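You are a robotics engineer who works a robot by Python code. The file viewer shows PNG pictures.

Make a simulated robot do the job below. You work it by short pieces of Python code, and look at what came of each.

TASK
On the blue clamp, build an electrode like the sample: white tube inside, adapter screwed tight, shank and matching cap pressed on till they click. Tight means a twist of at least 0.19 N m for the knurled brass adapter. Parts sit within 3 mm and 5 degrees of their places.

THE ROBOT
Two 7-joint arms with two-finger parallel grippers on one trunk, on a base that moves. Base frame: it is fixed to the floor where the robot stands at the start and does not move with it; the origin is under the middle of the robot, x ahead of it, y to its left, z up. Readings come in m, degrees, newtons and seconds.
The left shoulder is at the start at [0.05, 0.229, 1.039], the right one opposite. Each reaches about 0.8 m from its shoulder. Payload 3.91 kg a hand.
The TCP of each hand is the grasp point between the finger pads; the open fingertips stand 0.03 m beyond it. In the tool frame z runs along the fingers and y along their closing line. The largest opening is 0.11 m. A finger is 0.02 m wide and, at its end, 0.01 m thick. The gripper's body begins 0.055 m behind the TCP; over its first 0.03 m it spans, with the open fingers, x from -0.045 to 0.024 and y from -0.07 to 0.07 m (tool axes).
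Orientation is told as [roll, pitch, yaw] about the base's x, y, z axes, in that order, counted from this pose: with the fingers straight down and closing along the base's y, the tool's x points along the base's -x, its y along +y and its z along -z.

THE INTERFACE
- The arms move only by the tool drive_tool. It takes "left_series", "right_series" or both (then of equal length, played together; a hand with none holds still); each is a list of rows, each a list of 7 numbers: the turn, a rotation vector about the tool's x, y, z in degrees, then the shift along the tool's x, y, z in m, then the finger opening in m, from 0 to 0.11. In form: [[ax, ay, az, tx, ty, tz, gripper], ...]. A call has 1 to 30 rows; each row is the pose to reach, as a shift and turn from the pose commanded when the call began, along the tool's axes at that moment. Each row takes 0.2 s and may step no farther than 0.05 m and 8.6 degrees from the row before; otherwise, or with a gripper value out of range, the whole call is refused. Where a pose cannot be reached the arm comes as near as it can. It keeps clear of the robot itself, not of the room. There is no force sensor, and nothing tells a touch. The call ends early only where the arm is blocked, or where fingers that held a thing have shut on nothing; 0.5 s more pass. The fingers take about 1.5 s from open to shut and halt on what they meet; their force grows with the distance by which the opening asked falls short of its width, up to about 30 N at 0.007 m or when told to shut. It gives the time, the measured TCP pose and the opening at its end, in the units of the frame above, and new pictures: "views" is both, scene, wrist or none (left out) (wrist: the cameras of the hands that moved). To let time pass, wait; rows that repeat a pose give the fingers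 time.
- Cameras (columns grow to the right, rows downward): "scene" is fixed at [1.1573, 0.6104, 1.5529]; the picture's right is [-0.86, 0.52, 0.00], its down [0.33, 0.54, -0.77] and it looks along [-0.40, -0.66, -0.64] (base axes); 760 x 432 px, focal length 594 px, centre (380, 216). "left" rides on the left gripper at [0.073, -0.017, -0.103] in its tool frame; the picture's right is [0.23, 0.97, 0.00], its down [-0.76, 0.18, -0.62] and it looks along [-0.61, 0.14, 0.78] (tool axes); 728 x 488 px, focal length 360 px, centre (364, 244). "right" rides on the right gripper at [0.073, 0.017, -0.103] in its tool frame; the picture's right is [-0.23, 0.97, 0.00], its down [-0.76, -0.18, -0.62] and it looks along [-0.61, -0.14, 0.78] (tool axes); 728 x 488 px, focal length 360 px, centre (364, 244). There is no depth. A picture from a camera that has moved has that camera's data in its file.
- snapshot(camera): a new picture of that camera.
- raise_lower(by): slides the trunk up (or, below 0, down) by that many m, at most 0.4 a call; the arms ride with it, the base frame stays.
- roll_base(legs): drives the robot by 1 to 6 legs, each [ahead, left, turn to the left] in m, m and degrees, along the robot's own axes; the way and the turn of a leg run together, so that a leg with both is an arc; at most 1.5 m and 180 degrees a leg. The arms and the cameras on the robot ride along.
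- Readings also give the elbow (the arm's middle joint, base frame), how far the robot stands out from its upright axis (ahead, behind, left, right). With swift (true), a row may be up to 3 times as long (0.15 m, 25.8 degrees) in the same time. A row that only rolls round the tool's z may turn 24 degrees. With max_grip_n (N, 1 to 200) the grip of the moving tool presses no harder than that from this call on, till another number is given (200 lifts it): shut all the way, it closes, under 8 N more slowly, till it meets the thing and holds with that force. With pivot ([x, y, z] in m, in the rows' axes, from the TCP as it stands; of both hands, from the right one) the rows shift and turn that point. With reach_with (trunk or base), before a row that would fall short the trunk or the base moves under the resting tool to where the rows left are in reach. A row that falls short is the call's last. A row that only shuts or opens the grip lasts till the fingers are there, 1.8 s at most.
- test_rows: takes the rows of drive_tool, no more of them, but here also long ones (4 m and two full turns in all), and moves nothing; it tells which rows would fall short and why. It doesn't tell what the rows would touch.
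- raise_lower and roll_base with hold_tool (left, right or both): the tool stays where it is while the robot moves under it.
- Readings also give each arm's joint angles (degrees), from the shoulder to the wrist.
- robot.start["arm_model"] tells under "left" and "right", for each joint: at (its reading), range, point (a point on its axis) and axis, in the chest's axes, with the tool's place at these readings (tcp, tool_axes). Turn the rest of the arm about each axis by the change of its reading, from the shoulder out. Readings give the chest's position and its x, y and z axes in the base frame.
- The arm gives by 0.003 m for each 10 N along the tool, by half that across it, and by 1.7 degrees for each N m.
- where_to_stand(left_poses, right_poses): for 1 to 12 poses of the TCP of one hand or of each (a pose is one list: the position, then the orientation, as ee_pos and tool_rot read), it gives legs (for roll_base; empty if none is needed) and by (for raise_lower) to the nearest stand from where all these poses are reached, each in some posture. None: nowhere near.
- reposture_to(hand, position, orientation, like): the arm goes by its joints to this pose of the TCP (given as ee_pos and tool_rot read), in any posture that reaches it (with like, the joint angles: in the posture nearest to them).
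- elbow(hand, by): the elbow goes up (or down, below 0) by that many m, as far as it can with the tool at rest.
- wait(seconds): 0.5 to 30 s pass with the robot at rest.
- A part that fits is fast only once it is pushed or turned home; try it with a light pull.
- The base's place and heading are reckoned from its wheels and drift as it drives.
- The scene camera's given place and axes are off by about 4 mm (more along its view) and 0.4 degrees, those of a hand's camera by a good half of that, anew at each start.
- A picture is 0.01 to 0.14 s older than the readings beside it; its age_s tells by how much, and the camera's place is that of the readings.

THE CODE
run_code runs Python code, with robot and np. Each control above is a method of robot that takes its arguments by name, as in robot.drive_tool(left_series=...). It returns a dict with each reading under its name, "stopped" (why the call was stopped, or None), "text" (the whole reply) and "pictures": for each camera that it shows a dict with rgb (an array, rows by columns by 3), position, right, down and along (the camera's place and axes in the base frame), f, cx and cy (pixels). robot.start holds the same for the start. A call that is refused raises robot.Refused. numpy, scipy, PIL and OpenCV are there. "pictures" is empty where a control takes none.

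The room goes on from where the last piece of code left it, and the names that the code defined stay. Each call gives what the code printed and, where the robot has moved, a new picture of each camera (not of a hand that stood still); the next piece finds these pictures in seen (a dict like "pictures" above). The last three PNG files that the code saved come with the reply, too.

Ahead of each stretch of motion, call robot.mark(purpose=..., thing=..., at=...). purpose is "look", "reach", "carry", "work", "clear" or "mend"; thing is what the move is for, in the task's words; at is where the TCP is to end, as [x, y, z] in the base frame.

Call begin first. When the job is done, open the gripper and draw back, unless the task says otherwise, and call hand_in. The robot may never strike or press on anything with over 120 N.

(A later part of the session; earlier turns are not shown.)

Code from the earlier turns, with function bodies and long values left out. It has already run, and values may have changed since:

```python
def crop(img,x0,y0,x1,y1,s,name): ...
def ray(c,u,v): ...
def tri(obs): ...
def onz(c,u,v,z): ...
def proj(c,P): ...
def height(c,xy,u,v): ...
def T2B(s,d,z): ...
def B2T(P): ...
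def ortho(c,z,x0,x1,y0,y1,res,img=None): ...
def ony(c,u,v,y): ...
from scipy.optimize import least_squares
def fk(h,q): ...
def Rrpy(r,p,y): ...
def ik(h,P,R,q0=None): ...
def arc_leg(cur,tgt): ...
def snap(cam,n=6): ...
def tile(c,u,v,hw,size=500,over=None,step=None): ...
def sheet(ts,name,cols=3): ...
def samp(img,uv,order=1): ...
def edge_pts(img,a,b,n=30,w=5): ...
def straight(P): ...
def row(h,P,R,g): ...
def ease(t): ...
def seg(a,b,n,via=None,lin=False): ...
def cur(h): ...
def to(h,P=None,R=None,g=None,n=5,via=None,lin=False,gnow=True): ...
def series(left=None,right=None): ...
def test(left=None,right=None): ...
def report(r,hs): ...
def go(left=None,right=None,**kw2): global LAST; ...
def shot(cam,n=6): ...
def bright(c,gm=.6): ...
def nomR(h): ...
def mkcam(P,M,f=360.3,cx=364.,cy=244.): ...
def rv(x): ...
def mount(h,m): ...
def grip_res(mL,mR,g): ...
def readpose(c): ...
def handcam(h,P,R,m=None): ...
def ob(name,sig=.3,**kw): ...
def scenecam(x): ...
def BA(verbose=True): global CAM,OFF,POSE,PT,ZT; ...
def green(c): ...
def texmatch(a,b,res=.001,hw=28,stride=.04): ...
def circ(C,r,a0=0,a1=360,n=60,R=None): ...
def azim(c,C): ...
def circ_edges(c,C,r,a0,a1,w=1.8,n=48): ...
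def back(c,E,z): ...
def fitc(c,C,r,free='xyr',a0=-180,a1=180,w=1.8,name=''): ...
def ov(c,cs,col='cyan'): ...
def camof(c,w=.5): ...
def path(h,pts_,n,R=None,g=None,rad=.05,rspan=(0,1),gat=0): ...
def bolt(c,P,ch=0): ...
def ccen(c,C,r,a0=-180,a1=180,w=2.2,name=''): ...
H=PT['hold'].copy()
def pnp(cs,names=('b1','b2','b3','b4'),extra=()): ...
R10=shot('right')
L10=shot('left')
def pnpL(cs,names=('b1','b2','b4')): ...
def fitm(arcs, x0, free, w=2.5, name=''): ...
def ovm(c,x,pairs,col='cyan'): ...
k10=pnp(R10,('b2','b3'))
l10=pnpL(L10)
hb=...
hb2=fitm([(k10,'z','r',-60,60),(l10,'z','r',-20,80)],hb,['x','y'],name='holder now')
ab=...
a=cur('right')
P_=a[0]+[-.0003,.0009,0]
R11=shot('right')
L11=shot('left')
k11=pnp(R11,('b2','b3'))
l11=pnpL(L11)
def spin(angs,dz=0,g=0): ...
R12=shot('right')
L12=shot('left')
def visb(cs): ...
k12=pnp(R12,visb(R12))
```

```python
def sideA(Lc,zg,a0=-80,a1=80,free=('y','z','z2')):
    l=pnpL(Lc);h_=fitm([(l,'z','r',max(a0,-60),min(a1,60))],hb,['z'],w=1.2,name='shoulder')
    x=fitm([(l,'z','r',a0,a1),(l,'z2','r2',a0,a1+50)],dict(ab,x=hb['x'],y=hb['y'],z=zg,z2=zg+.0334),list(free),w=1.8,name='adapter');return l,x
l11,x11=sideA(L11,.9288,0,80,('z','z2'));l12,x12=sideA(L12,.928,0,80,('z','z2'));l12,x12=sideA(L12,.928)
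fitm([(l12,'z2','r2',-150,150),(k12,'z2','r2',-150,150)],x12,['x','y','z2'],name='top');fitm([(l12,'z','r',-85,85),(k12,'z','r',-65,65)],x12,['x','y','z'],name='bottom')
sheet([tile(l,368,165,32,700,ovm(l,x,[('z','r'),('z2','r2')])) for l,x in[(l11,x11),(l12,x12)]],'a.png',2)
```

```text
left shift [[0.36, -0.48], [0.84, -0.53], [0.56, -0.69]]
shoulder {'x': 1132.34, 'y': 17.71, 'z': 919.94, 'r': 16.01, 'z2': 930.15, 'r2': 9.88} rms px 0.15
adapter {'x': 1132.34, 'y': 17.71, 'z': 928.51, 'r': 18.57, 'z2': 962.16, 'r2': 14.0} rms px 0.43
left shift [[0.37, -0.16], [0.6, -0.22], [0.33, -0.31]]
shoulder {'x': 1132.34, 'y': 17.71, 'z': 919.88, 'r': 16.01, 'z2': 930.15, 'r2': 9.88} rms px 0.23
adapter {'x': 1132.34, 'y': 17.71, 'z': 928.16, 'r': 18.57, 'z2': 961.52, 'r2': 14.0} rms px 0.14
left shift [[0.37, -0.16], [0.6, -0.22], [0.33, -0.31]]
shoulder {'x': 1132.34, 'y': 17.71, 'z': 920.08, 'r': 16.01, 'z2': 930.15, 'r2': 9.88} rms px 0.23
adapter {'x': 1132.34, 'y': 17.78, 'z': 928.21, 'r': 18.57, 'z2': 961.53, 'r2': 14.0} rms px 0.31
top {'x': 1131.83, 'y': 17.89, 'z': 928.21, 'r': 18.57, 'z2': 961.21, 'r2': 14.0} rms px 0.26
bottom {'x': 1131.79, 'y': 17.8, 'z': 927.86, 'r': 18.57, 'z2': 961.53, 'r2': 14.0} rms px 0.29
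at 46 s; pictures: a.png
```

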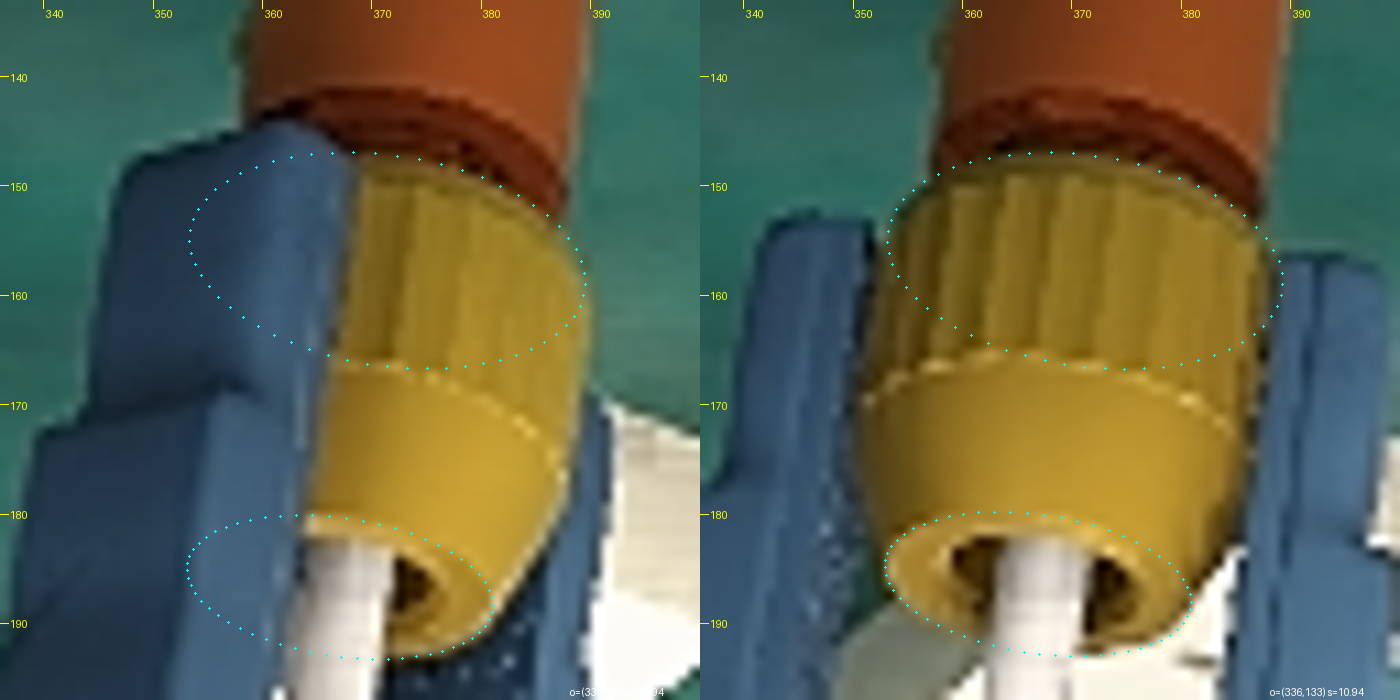

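```python
r=go(right=spin([6,22,45,68,91,114,137,160,182,197,204],dz=-.0005))
R13=shot('right');L13=shot('left')
k13=pnp(R13,visb(R13));print('adapter bottom',k13['P'][2]-.0326)
sheet([tile(k13,370,190,70,700),tile(L13,368,163,35,700)],'a.png',2)
```

```text
right cmd [1.1318 0.0191 0.956 ] err mm [ 0.2 -1.8  3.8] rot [-0.1, 0.0, -12.0] roterr [-0.1   0.02  0.1 ] w 0.036 q [87.1, 11.4, -92.5, 89.2, -92.9, 86.9, 163.9]
t 48.6 stopped None chest [1.2363, 0.4459, 1.184] {"right joints allow a turn about the tool's z of": [10.0, -330.0]}
['b1', 'b3']
pnp [1.1322 0.0176 0.9596] minus cmd [ 0.44 -1.51  3.56] rot [-0.13  0.03  0.14] res [-0.  -0.1 -0.   0.2]
adapter bottom 0.9269578300227773
at 49 s; pictures: scene, right, a.png
```

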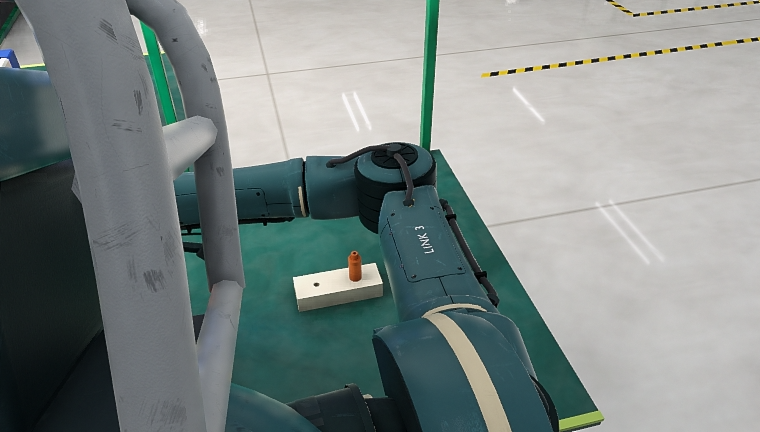

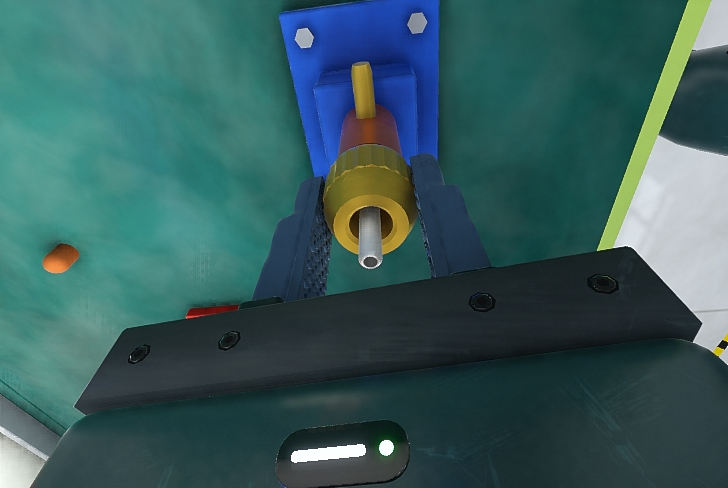

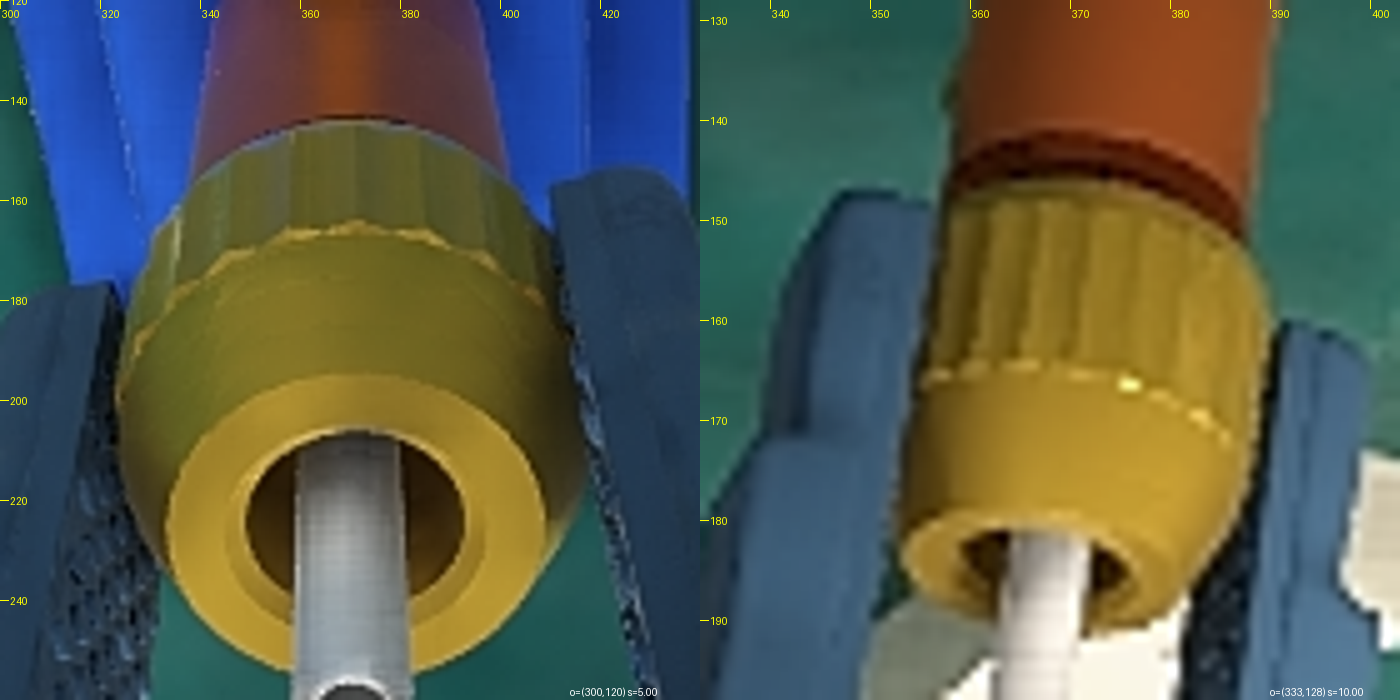

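```python
l13,x13=sideA(L13,.927,-50,80)
c3,c2,c5=CAM['L3'],CAM['L2'],CAM['R5']
sx=fitm([(c3,'z','r',-80,80),(c2,'z','r',-80,80),(c5,'z','r',-80,70),(c3,'z2','r2',-90,90),(c3,'z2','r3',-80,80),(c2,'z2','r3',-80,80),(c3,'z4','r3',-80,80),(c2,'z4','r3',-80,80),(c3,'z0','r0',-80,80),(c5,'z0','r0',-80,80)],
  dict(x=1.3097,y=-.2096,z=.922,r=.01857,z2=.955,r2=.014,r3=.0102,z4=.998,z0=.864,r0=.016),['x','y','z','z2','r3','z4','z0'],name='sample')
print(height(c3,[sx['x'],sx['y']],583,197.4))
prs=[('z','r'),('z2','r2'),('z2','r3'),('z4','r3'),('z0','r0')]
sheet([tile(c3,556,125,75,600,ovm(c3,sx,prs)),tile(c2,410,268,40,600,ovm(c2,sx,prs)),tile(c5,678,250,50,600,ovm(c5,sx,prs))],'a.png',3)
```

```text
left shift [[0.39, -0.21], [0.8, -0.13], [0.5, -0.33]]
shoulder {'x': 1132.34, 'y': 17.71, 'z': 919.99, 'r': 16.01, 'z2': 930.15, 'r2': 9.88} rms px 0.16
adapter {'x': 1132.34, 'y': 17.75, 'z': 926.81, 'r': 18.57, 'z2': 960.3, 'r2': 14.0} rms px 0.24
sample {'x': 1309.38, 'y': -209.46, 'z': 921.43, 'r': 18.57, 'z2': 954.78, 'r2': 14.0, 'r3': 10.52, 'z4': 997.52, 'z0': 865.39, 'r0': 16.0} rms px 0.33
[ 1.3095 -0.2094  1.0295]
at 49 s; pictures: a.png
```

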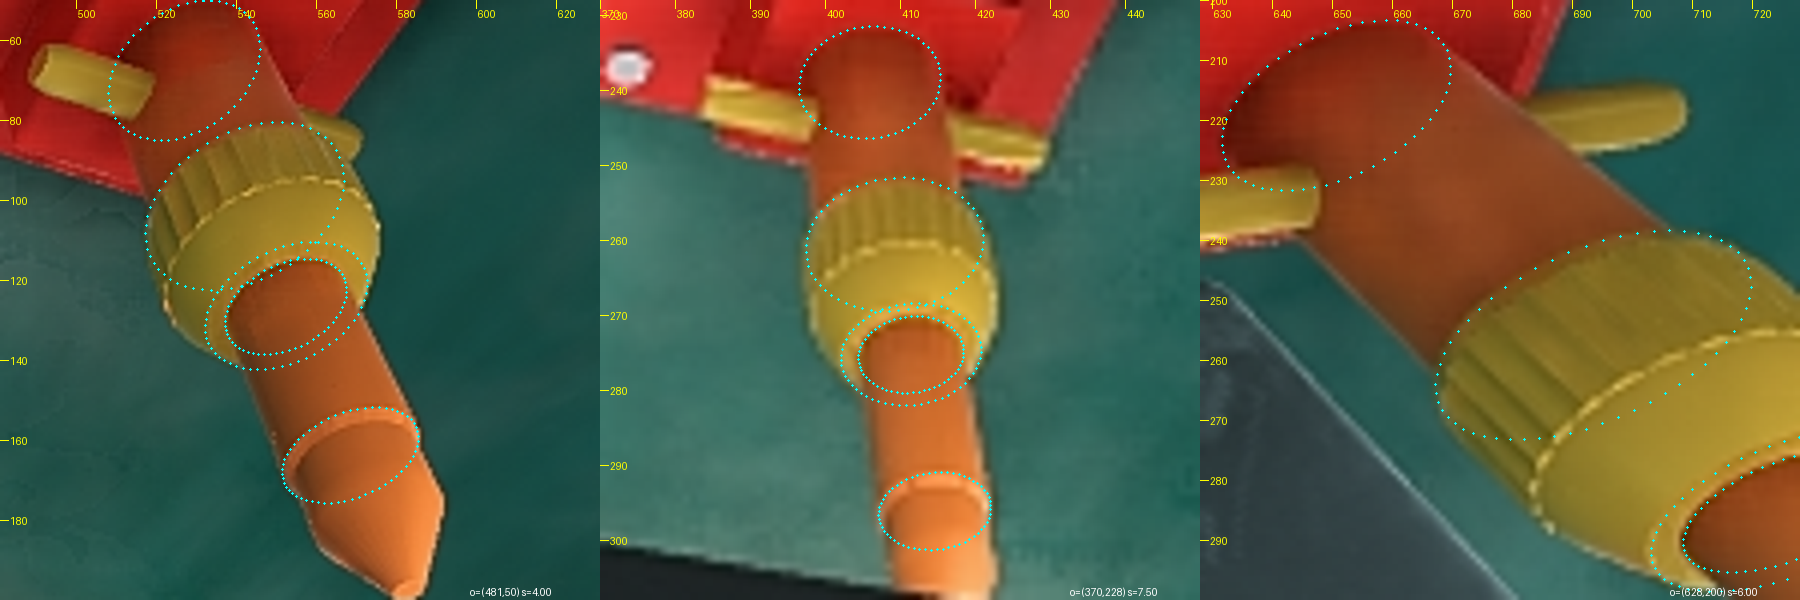

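```python
def ramp(tot,first=8,mx=23.5):
    n=int(np.ceil((abs(tot)-2*first)/mx));st=[first]+[(abs(tot)-2*first)/n]*n+[first];return list(np.sign(tot)*np.cumsum(st))
def windback(ang,grip=15):
    robot.mark(purpose='work',thing='knurled brass adapter',at=[1.132,0.018,float(round(cur('right')[0][2]-.002,3))])
    return go(right=spin([0]+ramp(-ang),g=.047)+spin([-ang],g=0),max_grip_n=grip)
r=windback(328);Ra=shot('right')
r=go(right=spin(ramp(328),dz=-.002))
R14=shot('right');L14=shot('left');k14=pnp(R14,visb(R14));l14,x14=sideA(L14,.925,-50,80)
sheet([tile(Ra,370,190,70,500),tile(R14,370,190,70,500),tile(L14,368,163,35,500)],'a.png',3)
```

```text
right cmd [1.1318 0.0191 0.956 ] err mm [-0.9 -1.8 -0.3] rot [0.1, 0.1, -44.1] roterr [ 0.14  0.   -0.  ] w 0.0361 q [88.4, 11.3, -94.6, 89.3, -91.4, 85.1, -164.0]
t 53.5 stopped None chest [1.2361, 0.4454, 1.184] {"right joints allow a turn about the tool's z of": [330.0, 0.0]}
right cmd [1.1318 0.0191 0.954 ] err mm [-0.6 -1.6  0.7] rot [0.0, 0.2, -12.4] roterr [ 0.04  0.2  -0.3 ] w 0.0361 q [87.7, 11.3, -93.4, 89.3, -92.3, 86.3, 164.4]
t 57.1 stopped None chest [1.2353, 0.4446, 1.1804] {"right joints allow a turn about the tool's z of": [10.0, -330.0]}
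['b1', 'b3']
pnp [1.1317 0.0175 0.9547] minus cmd [-0.1  -1.57  0.69] rot [ 0.1   0.21 -0.3 ] res [ 0.  -0.1 -0.   0.1]
left shift [[0.06, -0.35], [0.11, -0.38], [0.07, -0.46]]
shoulder {'x': 1132.34, 'y': 17.71, 'z': 920.12, 'r': 16.01, 'z2': 930.15, 'r2': 9.88} rms px 0.16
adapter {'x': 1132.34, 'y': 17.82, 'z': 925.03, 'r': 18.57, 'z2': 958.62, 'r2': 14.0} rms px 0.28
at 57 s; pictures: scene, right, a.png
```

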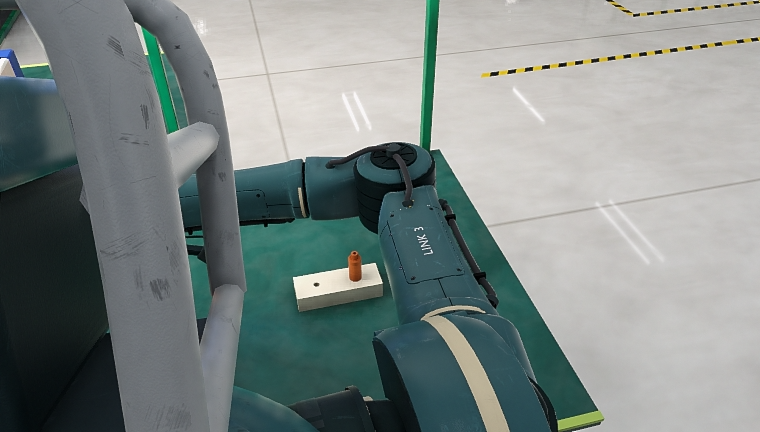

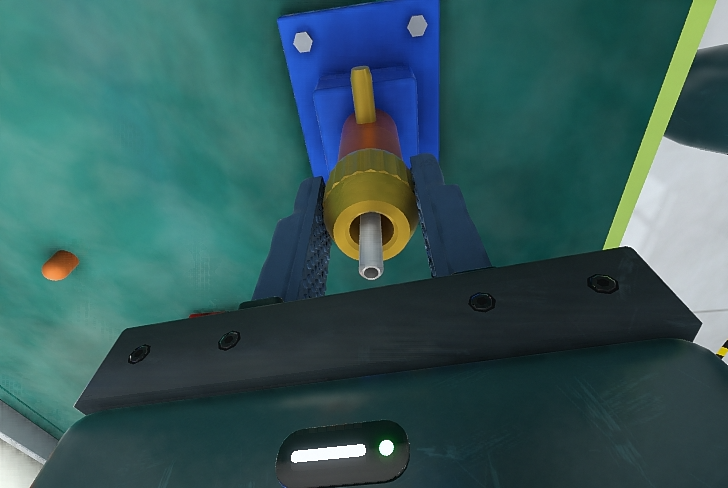

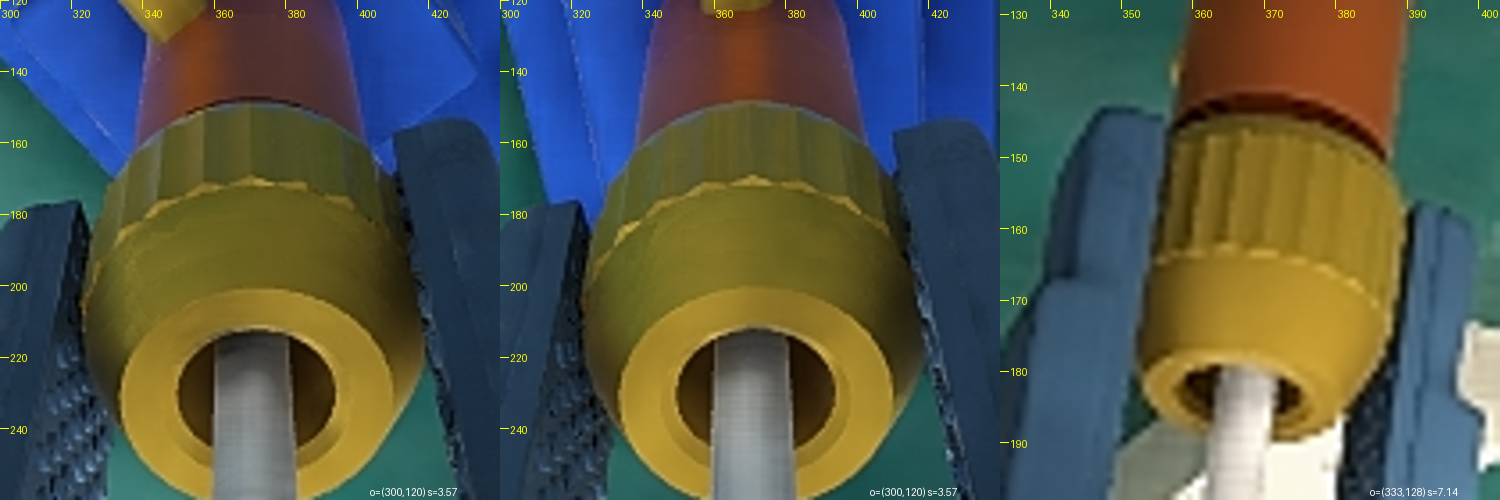

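```python
r=windback(328);Ra=shot('right')
r=go(right=spin(ramp(328),dz=-.002))
R15=shot('right');L15=shot('left');k15=pnp(R15,visb(R15));l15,x15=sideA(L15,.9232,-50,80)
sheet([tile(Ra,370,190,70,500),tile(R15,370,190,70,500),tile(L15,368,163,35,500)],'a.png',3)
```

```text
right cmd [1.1318 0.0191 0.954 ] err mm [ 0.3 -0.2 -0.4] rot [0.1, -0.3, -44.2] roterr [-0.14 -0.28 -0.1 ] w 0.0362 q [88.6, 11.4, -94.7, 89.3, -91.3, 84.8, -163.8]
t 62.0 stopped None chest [1.2355, 0.4448, 1.1804] {"right joints allow a turn about the tool's z of": [340.0, 0.0]}
right cmd [1.1318 0.0191 0.952 ] err mm [-0.5 -0.8  0.6] rot [0.2, -0.2, -12.4] roterr [ 0.15 -0.24 -0.3 ] w 0.0362 q [85.7, 11.4, -92.1, 89.1, -94.1, 86.9, 164.3]
t 65.7 stopped None chest [1.2369, 0.4434, 1.1834] {"right joints allow a turn about the tool's z of": [10.0, -330.0]}
['b1', 'b3']
pnp [1.1319 0.0175 0.9522] minus cmd [ 0.13 -1.57  0.18] rot [ 0.12 -0.23 -0.34] res [ 0.   0.1 -0.  -0. ]
left shift [[-0.1, -0.23], [0.03, -0.29], [0.02, -0.27]]
shoulder {'x': 1132.34, 'y': 17.71, 'z': 919.86, 'r': 16.01, 'z2': 930.15, 'r2': 9.88} rms px 0.28
adapter {'x': 1132.34, 'y': 17.91, 'z': 921.77, 'r': 18.57, 'z2': 956.83, 'r2': 14.0} rms px 0.26
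at 66 s; pictures: scene, a.png
```

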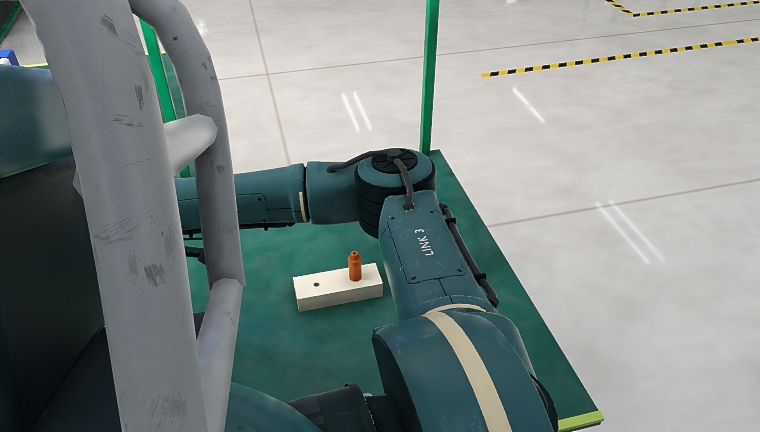

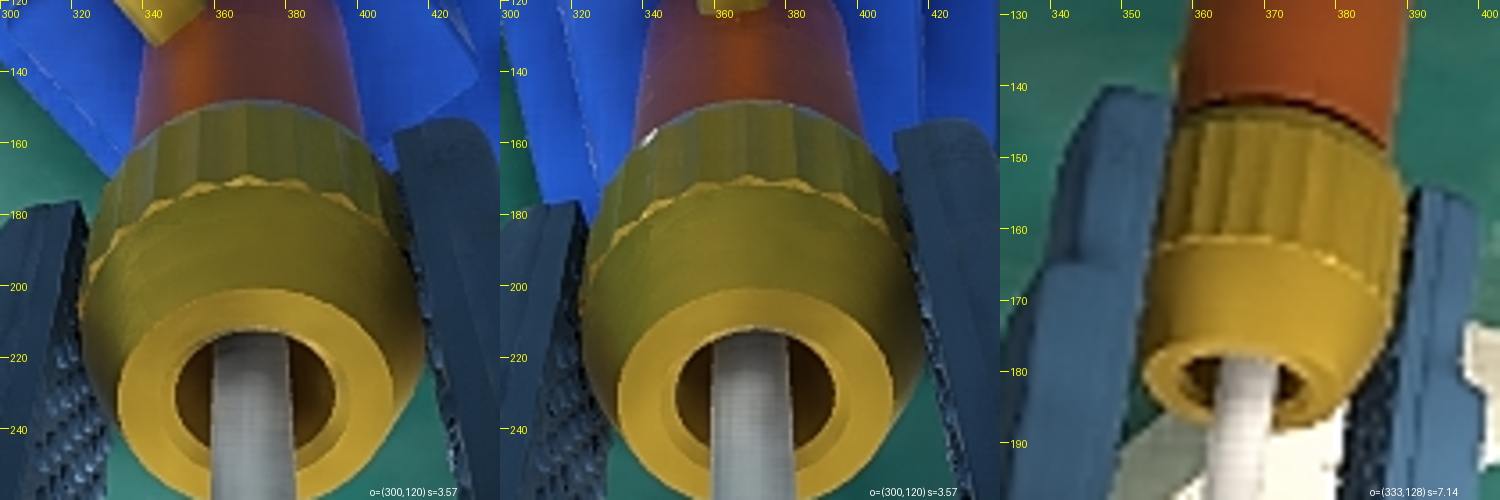

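```python
r=windback(328);Ra=shot('right')
r=go(right=spin(ramp(270),dz=-.0016))
R16=shot('right');L16=shot('left');k16=pnp(R16,visb(R16));l16,x16=sideA(L16,.9218,-80,80,('z2',))
sheet([tile(Ra,370,190,70,500),tile(R16,370,190,70,500),tile(L16,368,163,35,500)],'a.png',3)
```

```text
right cmd [1.1318 0.0191 0.952 ] err mm [-0.4 -0.7  0.4] rot [-0.2, -0.1, -44.2] roterr [-0.21  0.07 -0.1 ] w 0.0369 q [88.3, 11.2, -95.2, 89.4, -91.9, 84.4, -163.7]
t 70.7 stopped None chest [1.237, 0.4435, 1.1835] {"right joints allow a turn about the tool's z of": [340.0, 0.0]}
right cmd [1.1318 0.0191 0.9504] err mm [ 0.5 -2.3  1. ] rot [-0.1, 0.2, 45.8] roterr [-0.21  0.07 -0.1 ] w 0.0369 q [85.4, 11.3, -92.5, 89.1, -94.6, 86.5, 106.1]
t 73.7 stopped None chest [1.2355, 0.4446, 1.1868] {"right joints allow a turn about the tool's z of": [60.0, -270.0]}
['b1', 'b3', 'b4']
pnp [1.1324 0.0176 0.9512] minus cmd [ 0.64 -1.49  0.82] rot [-0.15  0.03 -0.04] res [ 0.1 -0.1 -0.1  0.   0.   0.1]
left shift [[0.19, -0.15], [0.14, -0.3], [0.15, -0.25]]
shoulder {'x': 1132.34, 'y': 17.71, 'z': 919.71, 'r': 16.01, 'z2': 930.15, 'r2': 9.88} rms px 0.28
adapter {'x': 1132.34, 'y': 17.71, 'z': 921.8, 'r': 18.57, 'z2': 957.22, 'r2': 14.0} rms px 0.69
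at 74 s; pictures: scene, right, a.png
```

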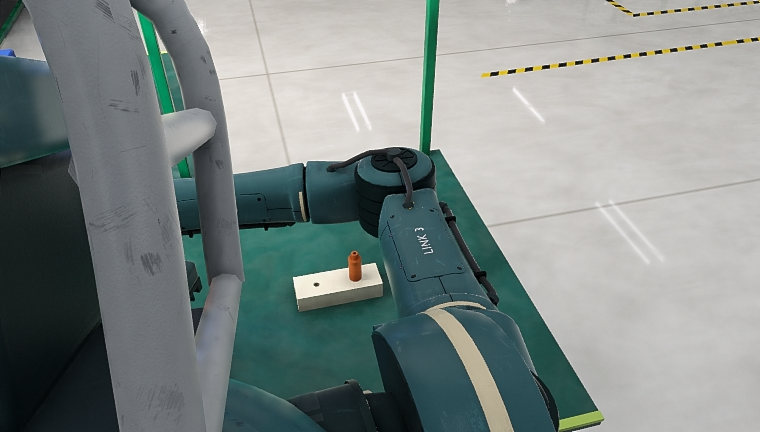

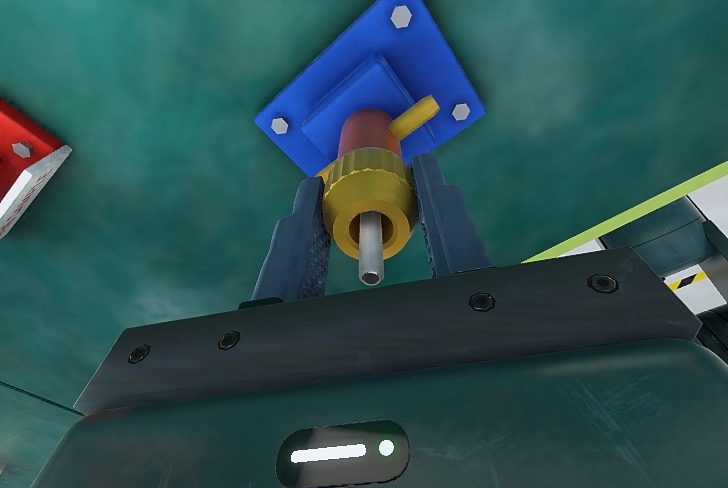

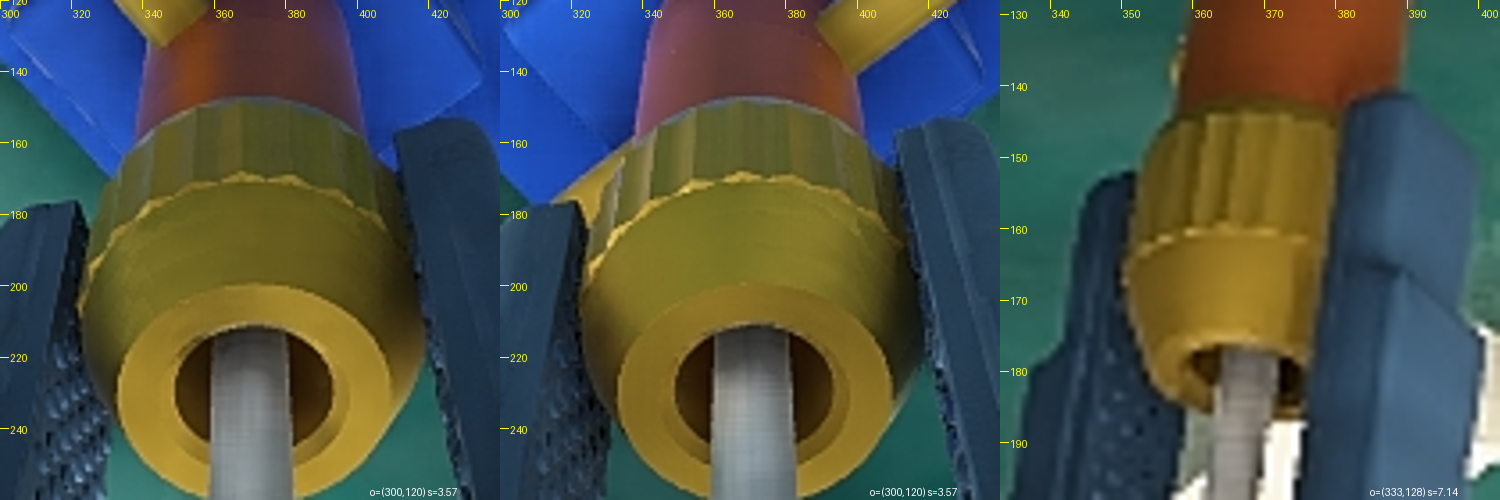

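```python
r=go(right=spin(ramp(58,6,16),dz=-.0003))
R17=shot('right');L17=shot('left');k17=pnp(R17,visb(R17));l17,x17=sideA(L17,.9216,-50,80,('z2',))
sheet([tile(R16,370,190,70,500),tile(R17,370,190,70,500),tile(L17,368,163,35,500)],'a.png',3)
```

```text
right cmd [1.1318 0.0191 0.9501] err mm [ 0.4 -2.1  0.9] rot [-0.2, 0.2, -12.4] roterr [-0.15  0.24 -0.3 ] w 0.0369 q [84.8, 11.3, -91.6, 89.1, -95.2, 87.4, 164.3]
t 75.0 stopped None chest [1.2354, 0.4453, 1.1858] {"right joints allow a turn about the tool's z of": [10.0, -330.0]}
['b1', 'b3']
pnp [1.1324 0.0176 0.9509] minus cmd [ 0.57 -1.52  0.84] rot [-0.11  0.21 -0.27] res [ 0.  -0.2  0.   0.3]
left shift [[-0.08, -0.12], [-0.04, -0.12], [-0.12, -0.14]]
shoulder {'x': 1132.34, 'y': 17.71, 'z': 919.43, 'r': 16.01, 'z2': 930.15, 'r2': 9.88} rms px 0.14
adapter {'x': 1132.34, 'y': 17.71, 'z': 921.6, 'r': 18.57, 'z2': 954.92, 'r2': 14.0} rms px 0.32
at 75 s; pictures: scene, right, a.png
```

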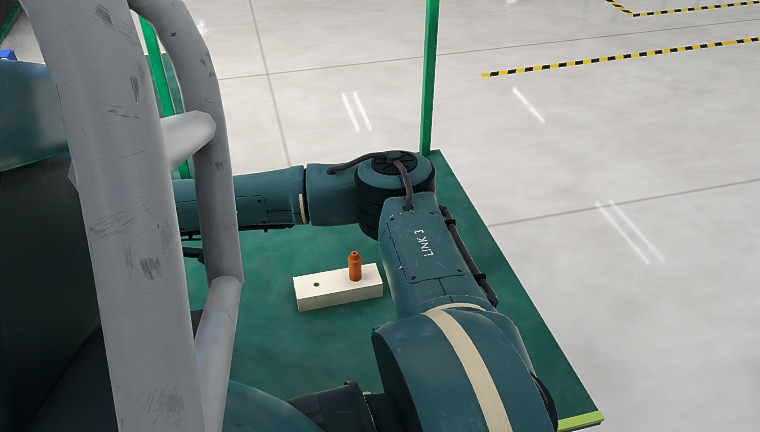

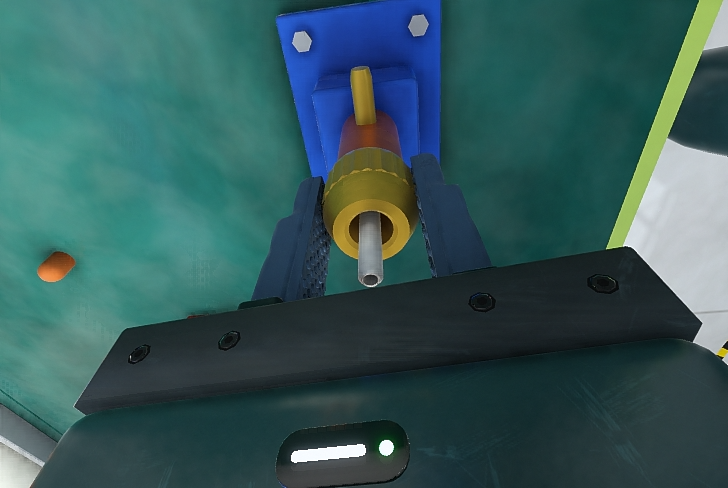

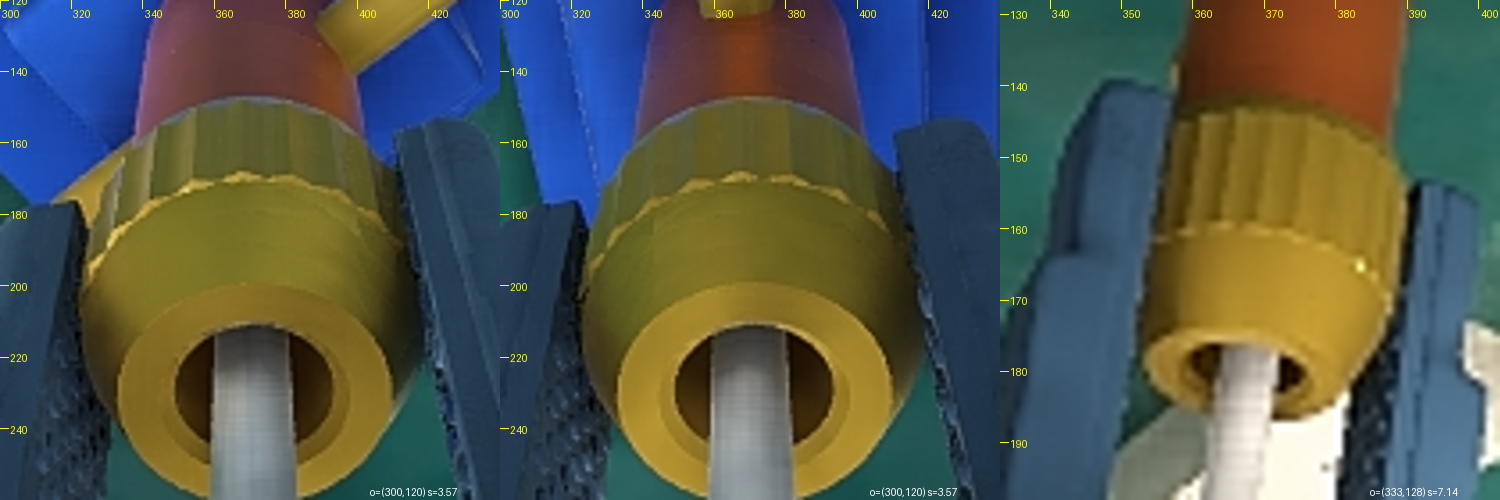

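```python
r=windback(328);Ra=shot('right');ka=pnp(Ra,visb(Ra))
r=go(right=spin(ramp(120,8,21),dz=-.0007))
R18=shot('right');L18=shot('left');k18=pnp(R18,visb(R18));l18,x18=sideA(L18,.921,-80,80,('z2',))
sheet([tile(Ra,370,190,70,500),tile(R18,370,190,70,500),tile(L18,368,163,35,500)],'a.png',3)
```

```text
right cmd [1.1318 0.0191 0.9501] err mm [-0.3 -0.1  0.6] rot [-0.1, -0.1, -44.2] roterr [-0.14 -0.   -0.1 ] w 0.0368 q [87.9, 11.3, -95.5, 89.3, -92.1, 84.0, -163.7]
t 79.9 stopped None chest [1.2351, 0.4453, 1.1858] {"right joints allow a turn about the tool's z of": [330.0, 0.0]}
['b1', 'b2', 'b3']
pnp [1.1318 0.018  0.9506] minus cmd [-0.02 -1.11  0.54] rot [-0.12 -0.1  -0.09] res [ 0.   0.   0.  -0.  -0.1  0.1]
right cmd [1.1318 0.0191 0.9494] err mm [ 0.7 -0.9  1.5] rot [0.0, -0.1, -163.5] roterr [-0.03  0.1   0.6 ] w 0.0368 q [87.1, 11.1, -94.5, 89.0, -92.8, 85.0, -44.3]
t 81.7 stopped None chest [1.237, 0.4459, 1.1847] {"right joints allow a turn about the tool's z of": [220.0, -120.0]}
['b1', 'b2', 'b4']
pnp [1.1327 0.0181 0.9501] minus cmd [ 0.91 -1.    0.69] rot [-0.06  0.09  0.61] res [ 0.   0.1 -0.1  0.1  0.1 -0.2]
left shift [[-0.12, -0.1], [-0.01, -0.18], [-0.11, -0.09]]
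shoulder {'x': 1132.34, 'y': 17.71, 'z': 921.53, 'r': 16.01, 'z2': 930.15, 'r2': 9.88} rms px 0.44
adapter {'x': 1132.34, 'y': 17.71, 'z': 921.0, 'r': 18.57, 'z2': 954.28, 'r2': 14.0} rms px 0.33
at 82 s; pictures: scene, right, a.png
```

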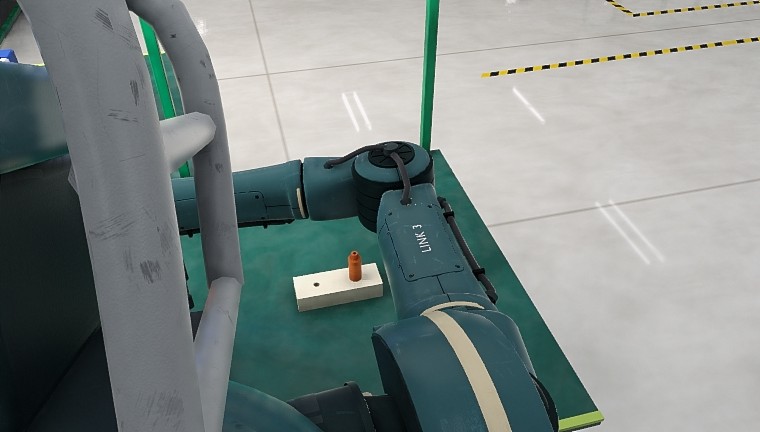

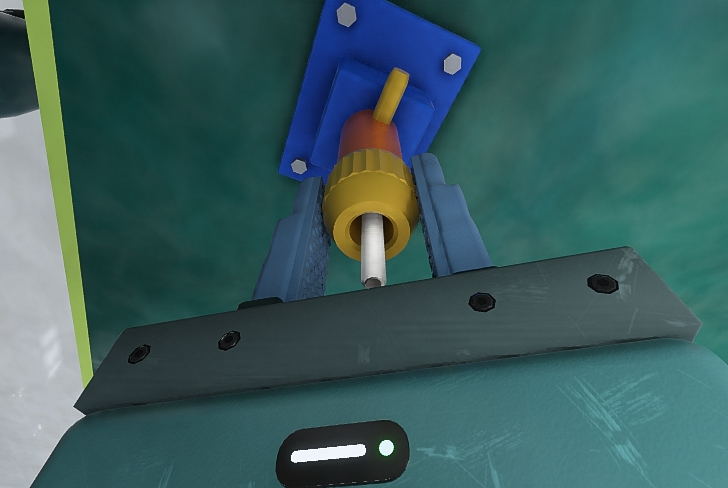

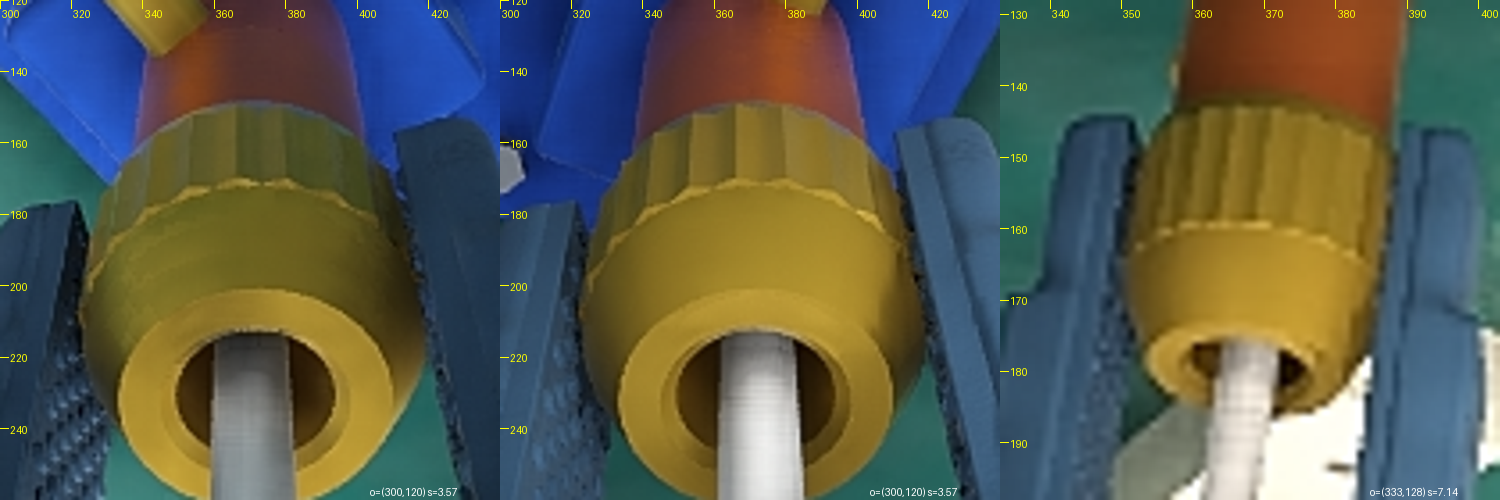

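```python
r=go(right=spin([3,6,9,12]))
R19=shot('right');L19=shot('left');k19=pnp(R19,visb(R19))
sheet([tile(R18,370,180,50,600),tile(R19,370,180,50,600),tile(L18,369,158,22,600),tile(L19,369,158,22,600)],'a.png',2)
```

```text
right cmd [1.1318 0.0191 0.9494] err mm [ 0.3 -1.2  1.2] rot [0.1, -0.1, -175.9] roterr [-0.11  0.09  0.2 ] w 0.0373 q [86.9, 11.1, -94.3, 89.0, -93.0, 85.1, -32.1]
t 82.8 stopped None chest [1.237, 0.4461, 1.1848] {"right joints allow a turn about the tool's z of": [200.0, -140.0]}
['b2', 'b4']
pnp [1.1324 0.018  0.9498] minus cmd [ 0.59 -1.08  0.44] rot [-0.15  0.07  0.18] res [-0.   0.1  0.1 -0.1]
at 83 s; pictures: scene, right, a.png
```

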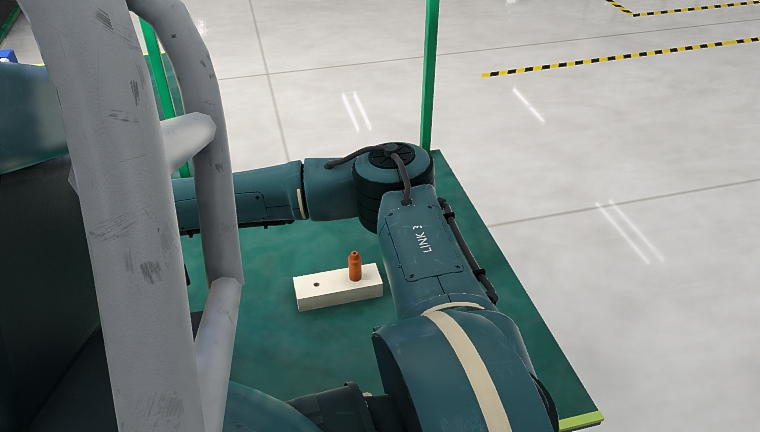

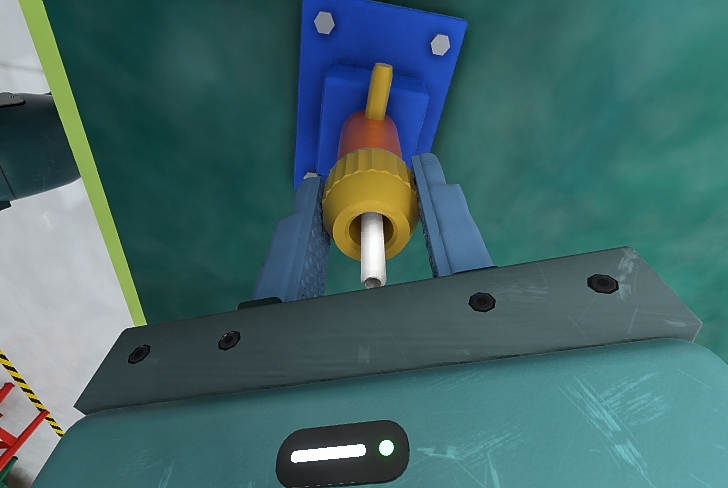

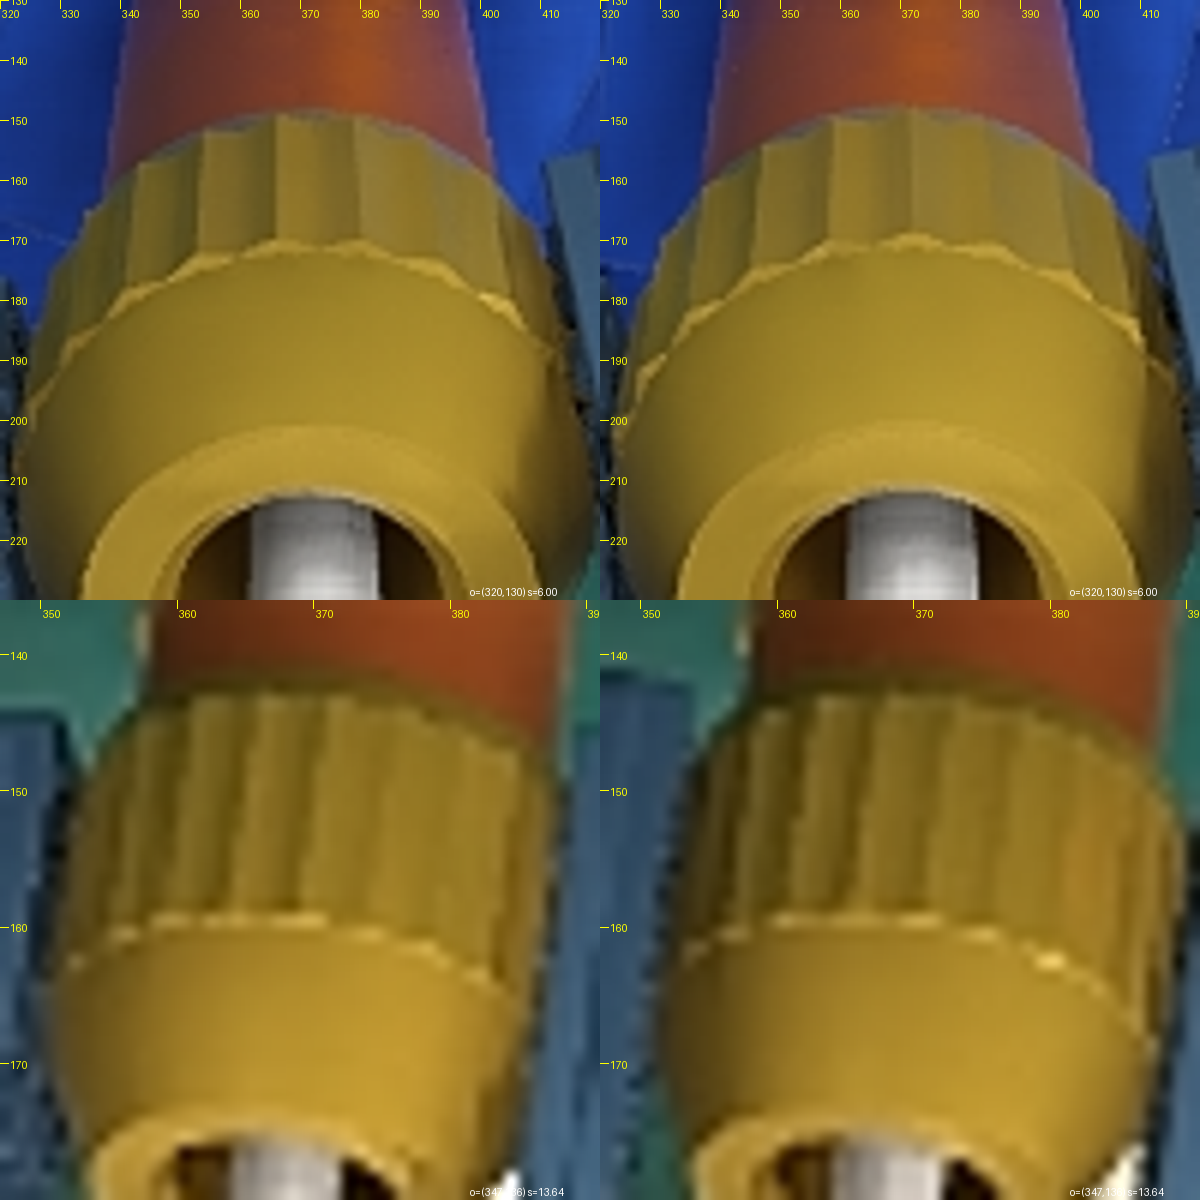

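```python
r=go(right=spin([1,4,7,10,13,15]),max_grip_n=22)
R20=shot('right');L20=shot('left');k20=pnp(R20,visb(R20))
sheet([tile(R19,370,180,50,600),tile(R20,370,180,50,600),tile(L19,369,158,22,600),tile(L20,369,158,22,600)],'a.png',2)
```

```text
right cmd [1.1318 0.0191 0.9494] err mm [ 0.7 -1.9 -0.1] rot [-0.1, -0.3, 169.4] roterr [0.15 0.28 0.5 ] w 0.036 q [86.7, 11.1, -94.1, 88.9, -93.3, 85.4, -17.4]
t 84.4 stopped None chest [1.2367, 0.446, 1.1848] {"right joints allow a turn about the tool's z of": [190.0, -150.0]}
['b2', 'b4']
pnp [1.1323 0.0178 0.9496] minus cmd [ 0.5  -1.32  0.24] rot [0.03 0.26 0.5 ] res [-0.1  0.   0.1 -0. ]
at 84 s; pictures: scene, right, a.png
```

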